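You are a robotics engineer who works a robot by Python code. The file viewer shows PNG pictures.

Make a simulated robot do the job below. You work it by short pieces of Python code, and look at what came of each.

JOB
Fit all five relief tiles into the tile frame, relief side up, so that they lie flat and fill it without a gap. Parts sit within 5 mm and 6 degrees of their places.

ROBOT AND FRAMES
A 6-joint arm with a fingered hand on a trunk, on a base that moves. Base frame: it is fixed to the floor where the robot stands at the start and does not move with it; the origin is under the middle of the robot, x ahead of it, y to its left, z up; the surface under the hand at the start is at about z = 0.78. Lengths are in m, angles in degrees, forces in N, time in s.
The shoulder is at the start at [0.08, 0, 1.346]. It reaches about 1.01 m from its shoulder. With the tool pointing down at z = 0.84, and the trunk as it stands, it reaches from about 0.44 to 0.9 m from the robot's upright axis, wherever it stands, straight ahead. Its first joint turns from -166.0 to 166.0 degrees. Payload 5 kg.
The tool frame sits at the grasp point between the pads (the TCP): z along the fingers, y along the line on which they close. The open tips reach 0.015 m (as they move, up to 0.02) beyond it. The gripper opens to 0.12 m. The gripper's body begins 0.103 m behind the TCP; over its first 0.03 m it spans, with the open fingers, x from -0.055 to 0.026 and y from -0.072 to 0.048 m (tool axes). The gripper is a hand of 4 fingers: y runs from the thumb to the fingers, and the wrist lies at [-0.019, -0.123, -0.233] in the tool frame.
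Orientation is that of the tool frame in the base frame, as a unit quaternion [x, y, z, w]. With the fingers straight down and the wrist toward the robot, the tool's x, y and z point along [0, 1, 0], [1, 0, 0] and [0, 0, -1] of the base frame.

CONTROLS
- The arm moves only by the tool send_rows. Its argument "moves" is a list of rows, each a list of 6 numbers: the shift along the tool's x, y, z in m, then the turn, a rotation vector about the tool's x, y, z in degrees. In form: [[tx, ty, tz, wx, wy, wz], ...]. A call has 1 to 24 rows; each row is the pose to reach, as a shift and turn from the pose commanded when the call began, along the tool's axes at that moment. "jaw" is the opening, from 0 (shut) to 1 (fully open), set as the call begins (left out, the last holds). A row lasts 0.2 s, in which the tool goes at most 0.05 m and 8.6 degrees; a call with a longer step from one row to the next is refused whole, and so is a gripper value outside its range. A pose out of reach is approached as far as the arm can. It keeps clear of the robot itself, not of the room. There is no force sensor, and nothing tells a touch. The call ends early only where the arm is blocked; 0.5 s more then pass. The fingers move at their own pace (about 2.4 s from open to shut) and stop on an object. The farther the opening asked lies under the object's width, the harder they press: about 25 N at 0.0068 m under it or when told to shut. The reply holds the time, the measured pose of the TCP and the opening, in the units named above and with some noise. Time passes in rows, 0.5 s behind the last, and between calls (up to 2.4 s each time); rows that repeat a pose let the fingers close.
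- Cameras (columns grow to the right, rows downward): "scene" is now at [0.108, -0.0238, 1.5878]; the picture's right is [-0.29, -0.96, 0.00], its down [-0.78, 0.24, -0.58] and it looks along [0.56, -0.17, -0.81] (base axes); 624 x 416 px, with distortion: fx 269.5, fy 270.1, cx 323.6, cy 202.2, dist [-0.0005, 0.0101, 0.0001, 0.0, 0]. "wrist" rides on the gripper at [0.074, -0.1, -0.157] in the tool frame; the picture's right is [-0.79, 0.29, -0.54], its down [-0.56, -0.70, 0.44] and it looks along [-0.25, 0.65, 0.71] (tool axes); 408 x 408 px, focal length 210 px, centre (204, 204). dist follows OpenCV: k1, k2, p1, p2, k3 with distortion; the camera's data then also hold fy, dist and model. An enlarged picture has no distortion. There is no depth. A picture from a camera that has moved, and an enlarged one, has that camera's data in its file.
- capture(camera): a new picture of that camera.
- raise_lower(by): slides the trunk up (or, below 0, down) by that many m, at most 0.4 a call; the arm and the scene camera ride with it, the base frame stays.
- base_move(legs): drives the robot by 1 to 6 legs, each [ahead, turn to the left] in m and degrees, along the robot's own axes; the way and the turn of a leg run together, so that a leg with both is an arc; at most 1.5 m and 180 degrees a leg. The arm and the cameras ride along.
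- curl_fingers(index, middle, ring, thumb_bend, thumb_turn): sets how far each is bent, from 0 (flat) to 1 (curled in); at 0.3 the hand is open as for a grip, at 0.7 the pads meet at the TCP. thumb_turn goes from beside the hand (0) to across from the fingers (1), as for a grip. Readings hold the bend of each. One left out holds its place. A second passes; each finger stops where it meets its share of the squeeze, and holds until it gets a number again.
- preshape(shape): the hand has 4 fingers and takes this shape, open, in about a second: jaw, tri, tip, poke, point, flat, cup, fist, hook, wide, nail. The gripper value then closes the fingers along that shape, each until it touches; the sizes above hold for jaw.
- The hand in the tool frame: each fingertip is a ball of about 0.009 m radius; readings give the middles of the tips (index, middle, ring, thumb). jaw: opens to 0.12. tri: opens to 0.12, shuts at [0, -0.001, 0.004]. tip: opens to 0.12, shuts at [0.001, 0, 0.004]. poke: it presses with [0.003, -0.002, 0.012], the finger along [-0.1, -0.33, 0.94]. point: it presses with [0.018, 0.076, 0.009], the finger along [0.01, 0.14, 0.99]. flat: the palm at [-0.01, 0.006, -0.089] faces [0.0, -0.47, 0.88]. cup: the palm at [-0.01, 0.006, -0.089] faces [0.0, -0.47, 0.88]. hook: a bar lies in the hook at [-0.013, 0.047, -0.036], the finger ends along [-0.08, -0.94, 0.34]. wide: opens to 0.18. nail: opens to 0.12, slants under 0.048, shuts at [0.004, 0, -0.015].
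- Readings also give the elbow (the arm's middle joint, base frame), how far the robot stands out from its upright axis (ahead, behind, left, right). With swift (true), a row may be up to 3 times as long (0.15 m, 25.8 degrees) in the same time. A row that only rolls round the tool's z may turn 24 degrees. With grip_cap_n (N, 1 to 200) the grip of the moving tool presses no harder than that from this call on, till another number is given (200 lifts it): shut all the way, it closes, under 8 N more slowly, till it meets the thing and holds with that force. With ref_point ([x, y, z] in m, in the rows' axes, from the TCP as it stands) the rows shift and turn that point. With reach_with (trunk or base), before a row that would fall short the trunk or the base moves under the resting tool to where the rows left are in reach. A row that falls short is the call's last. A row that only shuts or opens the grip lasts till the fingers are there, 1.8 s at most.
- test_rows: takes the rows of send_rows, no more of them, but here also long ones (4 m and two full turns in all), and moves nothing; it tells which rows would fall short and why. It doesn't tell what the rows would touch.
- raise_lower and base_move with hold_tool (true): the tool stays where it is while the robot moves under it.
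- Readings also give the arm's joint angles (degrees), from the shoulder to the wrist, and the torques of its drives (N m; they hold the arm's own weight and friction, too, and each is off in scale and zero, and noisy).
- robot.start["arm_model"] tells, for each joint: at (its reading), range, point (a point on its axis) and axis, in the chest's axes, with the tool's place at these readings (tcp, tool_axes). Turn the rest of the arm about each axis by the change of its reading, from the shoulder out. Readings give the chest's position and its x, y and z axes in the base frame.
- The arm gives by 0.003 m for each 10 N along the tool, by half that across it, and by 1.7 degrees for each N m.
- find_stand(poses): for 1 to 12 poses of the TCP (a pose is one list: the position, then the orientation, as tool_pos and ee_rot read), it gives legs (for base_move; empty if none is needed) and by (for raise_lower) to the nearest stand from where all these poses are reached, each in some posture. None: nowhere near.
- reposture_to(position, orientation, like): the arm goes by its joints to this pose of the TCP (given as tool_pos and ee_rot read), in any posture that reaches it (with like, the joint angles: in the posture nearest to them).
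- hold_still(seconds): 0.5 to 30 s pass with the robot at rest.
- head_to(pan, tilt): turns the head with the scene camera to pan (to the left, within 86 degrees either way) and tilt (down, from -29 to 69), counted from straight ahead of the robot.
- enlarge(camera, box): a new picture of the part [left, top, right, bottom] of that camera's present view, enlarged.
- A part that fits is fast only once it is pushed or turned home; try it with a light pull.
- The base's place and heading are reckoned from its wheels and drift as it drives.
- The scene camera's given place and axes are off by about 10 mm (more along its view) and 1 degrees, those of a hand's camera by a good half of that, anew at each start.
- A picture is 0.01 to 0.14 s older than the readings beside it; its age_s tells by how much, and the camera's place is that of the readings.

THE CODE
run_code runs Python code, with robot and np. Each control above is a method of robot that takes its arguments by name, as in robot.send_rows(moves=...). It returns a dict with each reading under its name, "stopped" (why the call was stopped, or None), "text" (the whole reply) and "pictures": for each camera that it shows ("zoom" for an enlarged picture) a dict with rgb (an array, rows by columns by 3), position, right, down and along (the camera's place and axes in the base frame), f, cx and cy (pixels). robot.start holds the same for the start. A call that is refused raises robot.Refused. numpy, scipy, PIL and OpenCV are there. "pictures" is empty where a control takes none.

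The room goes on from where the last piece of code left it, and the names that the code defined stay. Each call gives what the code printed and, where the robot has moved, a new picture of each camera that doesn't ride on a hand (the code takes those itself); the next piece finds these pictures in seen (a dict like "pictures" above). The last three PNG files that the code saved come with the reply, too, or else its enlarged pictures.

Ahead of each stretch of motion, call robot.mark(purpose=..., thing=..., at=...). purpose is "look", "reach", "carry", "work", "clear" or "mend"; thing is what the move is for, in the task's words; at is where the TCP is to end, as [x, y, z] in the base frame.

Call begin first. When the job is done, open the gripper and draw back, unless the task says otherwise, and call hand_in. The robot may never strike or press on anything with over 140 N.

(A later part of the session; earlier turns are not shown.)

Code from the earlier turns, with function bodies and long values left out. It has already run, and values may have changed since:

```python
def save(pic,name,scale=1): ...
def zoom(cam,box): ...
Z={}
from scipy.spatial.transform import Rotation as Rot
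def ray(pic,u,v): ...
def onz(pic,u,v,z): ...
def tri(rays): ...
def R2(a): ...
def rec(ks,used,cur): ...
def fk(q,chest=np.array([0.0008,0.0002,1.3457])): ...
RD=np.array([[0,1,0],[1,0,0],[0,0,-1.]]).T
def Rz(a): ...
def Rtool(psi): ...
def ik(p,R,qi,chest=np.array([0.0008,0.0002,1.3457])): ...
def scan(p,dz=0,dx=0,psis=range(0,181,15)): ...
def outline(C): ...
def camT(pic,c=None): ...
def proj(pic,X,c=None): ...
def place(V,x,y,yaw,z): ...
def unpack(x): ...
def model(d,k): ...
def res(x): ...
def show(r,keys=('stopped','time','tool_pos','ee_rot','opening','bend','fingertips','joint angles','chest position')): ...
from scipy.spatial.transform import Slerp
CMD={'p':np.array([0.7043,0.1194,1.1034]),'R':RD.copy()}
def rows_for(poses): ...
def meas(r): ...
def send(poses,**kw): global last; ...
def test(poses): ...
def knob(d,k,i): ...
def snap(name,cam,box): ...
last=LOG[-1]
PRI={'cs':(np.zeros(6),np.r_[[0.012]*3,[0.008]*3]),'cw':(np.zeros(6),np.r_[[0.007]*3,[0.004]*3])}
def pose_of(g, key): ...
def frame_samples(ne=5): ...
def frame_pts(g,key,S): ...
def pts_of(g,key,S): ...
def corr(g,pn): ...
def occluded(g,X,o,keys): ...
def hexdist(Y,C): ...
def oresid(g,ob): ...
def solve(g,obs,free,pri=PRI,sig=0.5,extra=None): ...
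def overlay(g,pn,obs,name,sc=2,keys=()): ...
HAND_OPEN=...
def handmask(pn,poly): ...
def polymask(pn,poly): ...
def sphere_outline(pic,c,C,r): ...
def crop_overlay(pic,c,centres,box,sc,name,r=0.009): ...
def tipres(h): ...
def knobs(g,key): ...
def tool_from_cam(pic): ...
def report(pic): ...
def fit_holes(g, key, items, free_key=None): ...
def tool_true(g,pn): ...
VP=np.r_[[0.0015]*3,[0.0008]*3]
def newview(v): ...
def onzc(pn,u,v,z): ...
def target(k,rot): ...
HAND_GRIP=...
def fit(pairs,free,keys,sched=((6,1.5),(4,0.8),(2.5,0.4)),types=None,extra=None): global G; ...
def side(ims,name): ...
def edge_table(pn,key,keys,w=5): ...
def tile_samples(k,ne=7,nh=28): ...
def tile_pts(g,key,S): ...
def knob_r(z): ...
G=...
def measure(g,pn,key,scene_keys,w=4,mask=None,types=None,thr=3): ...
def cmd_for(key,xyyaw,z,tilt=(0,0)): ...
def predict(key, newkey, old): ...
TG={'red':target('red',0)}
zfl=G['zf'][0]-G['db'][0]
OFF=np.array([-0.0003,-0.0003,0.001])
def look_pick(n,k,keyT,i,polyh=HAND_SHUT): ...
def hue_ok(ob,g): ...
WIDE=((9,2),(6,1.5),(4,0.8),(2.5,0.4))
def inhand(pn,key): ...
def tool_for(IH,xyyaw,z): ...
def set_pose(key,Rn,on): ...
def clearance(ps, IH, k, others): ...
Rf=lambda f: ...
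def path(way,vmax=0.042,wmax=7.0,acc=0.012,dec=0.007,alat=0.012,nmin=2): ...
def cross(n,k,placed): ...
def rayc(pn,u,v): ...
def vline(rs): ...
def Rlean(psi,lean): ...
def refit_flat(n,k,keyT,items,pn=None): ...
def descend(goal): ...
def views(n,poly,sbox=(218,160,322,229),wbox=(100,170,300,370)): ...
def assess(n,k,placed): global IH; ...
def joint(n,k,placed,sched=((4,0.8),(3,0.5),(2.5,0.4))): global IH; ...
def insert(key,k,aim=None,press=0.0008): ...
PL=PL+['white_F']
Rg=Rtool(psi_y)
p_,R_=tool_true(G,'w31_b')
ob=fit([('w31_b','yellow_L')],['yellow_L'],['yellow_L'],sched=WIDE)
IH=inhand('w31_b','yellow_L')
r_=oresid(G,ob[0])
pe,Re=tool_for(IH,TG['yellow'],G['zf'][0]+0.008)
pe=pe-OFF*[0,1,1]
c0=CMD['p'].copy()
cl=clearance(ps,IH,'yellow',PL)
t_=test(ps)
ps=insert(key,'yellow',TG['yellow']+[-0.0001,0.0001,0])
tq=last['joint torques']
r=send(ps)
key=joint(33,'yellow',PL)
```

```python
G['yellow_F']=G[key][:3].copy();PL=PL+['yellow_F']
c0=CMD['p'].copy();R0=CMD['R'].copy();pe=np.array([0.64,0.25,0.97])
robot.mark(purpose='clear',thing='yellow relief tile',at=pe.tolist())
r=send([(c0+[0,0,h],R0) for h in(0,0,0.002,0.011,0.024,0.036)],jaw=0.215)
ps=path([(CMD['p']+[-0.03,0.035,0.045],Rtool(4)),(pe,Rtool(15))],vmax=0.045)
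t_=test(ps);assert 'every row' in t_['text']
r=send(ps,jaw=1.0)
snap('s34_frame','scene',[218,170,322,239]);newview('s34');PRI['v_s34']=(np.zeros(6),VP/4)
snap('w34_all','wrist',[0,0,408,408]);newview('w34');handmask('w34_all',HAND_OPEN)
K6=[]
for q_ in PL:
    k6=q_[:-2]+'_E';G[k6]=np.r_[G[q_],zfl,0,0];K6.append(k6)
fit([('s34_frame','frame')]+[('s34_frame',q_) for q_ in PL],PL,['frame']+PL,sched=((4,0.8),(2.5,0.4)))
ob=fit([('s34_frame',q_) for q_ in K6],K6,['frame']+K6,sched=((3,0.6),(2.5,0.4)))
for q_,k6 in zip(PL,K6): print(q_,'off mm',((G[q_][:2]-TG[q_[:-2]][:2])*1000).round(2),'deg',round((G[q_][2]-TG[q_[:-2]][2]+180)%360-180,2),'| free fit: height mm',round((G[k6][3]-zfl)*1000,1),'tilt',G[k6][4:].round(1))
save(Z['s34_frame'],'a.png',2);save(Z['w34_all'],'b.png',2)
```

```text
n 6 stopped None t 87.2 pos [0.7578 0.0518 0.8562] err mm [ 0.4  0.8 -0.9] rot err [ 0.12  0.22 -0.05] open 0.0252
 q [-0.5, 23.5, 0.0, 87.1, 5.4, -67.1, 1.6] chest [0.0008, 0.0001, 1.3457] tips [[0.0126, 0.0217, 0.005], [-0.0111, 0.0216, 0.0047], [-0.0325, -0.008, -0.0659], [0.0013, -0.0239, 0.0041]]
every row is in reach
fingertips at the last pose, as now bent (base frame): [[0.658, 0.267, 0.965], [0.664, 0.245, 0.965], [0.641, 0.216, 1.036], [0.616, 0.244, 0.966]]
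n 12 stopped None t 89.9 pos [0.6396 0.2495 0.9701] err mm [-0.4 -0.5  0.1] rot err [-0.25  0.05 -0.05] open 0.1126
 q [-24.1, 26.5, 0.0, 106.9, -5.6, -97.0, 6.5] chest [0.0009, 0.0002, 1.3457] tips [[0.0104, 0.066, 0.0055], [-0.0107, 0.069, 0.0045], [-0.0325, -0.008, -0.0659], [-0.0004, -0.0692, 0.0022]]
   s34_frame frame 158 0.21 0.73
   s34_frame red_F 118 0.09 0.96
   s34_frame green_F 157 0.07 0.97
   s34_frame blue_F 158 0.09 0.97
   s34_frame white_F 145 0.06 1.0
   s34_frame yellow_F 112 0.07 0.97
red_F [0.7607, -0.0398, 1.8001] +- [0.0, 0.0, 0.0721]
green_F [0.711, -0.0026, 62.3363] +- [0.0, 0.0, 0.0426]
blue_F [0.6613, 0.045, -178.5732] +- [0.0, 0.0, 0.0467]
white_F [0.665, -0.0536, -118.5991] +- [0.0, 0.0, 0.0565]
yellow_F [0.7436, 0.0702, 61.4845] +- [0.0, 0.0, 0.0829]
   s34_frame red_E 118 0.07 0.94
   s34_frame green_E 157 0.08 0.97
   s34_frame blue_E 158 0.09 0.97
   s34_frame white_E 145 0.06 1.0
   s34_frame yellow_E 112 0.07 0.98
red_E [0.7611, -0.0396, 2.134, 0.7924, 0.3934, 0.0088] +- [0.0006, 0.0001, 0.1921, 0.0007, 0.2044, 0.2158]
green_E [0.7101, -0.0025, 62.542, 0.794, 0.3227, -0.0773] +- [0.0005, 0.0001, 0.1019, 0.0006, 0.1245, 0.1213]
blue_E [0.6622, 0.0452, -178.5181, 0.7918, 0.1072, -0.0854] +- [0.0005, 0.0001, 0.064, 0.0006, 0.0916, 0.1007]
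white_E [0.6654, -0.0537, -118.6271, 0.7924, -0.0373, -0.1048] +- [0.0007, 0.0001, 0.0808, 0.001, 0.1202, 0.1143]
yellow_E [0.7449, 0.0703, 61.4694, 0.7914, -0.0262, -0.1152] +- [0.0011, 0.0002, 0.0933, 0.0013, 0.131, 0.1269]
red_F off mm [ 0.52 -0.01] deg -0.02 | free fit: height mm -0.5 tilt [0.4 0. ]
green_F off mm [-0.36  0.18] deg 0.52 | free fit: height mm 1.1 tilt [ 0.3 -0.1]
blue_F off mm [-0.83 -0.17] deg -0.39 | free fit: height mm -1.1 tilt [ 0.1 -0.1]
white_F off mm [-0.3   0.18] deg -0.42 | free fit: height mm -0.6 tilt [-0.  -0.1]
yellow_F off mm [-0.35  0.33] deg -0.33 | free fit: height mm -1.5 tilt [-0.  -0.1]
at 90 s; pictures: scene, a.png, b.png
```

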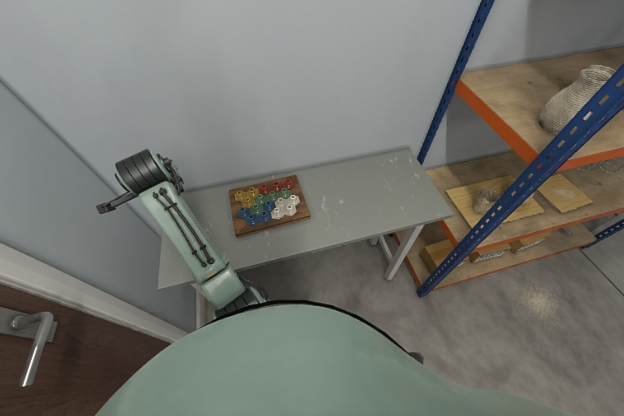

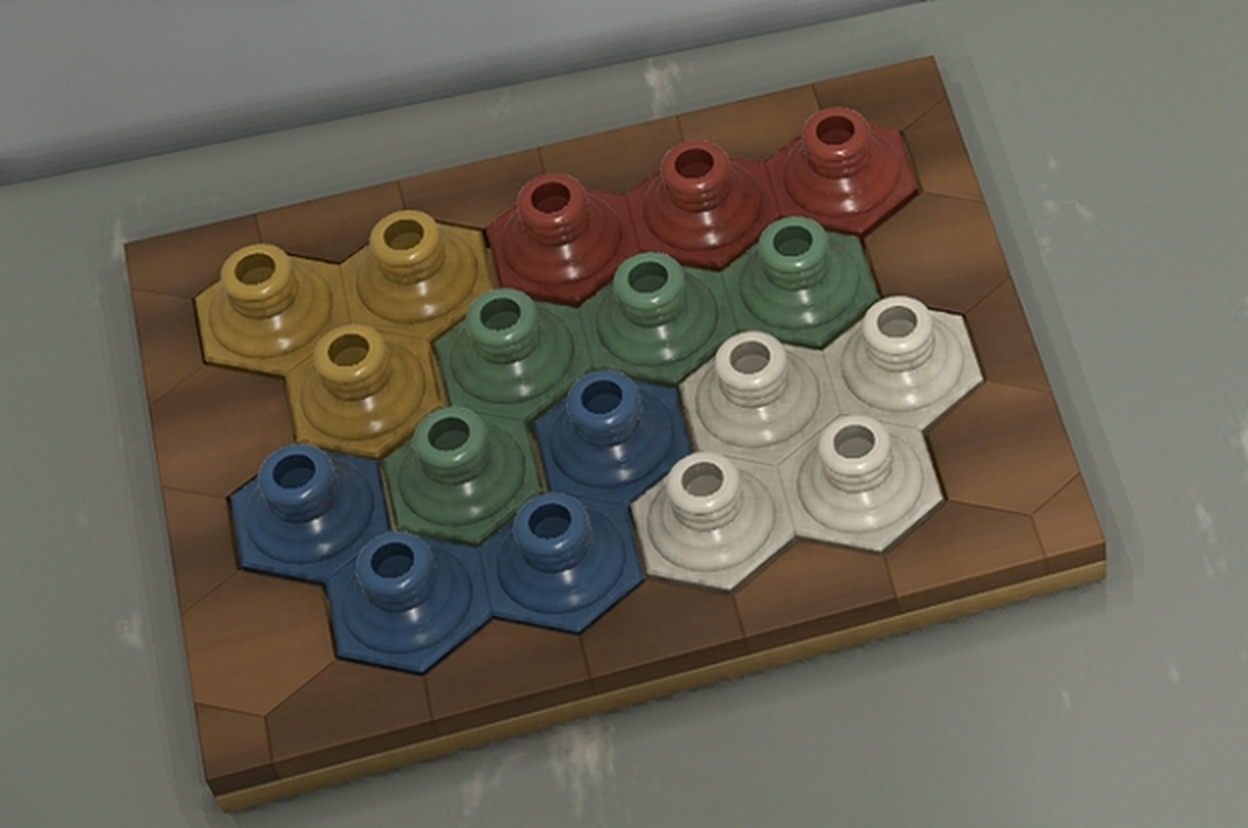

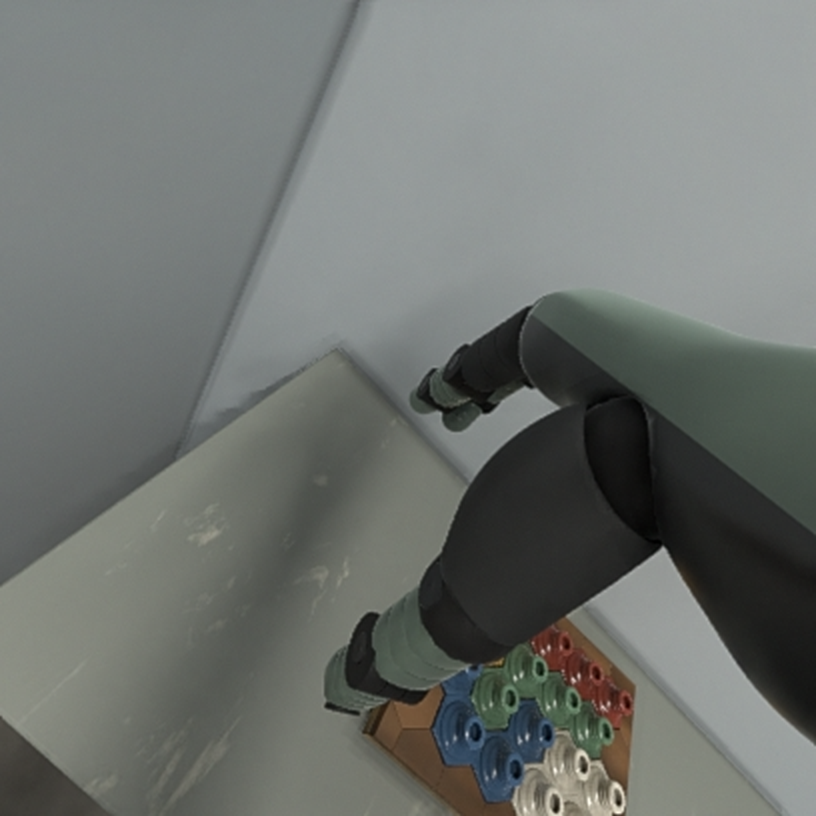

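Request:
hand_in()

```text
Handed in.
```

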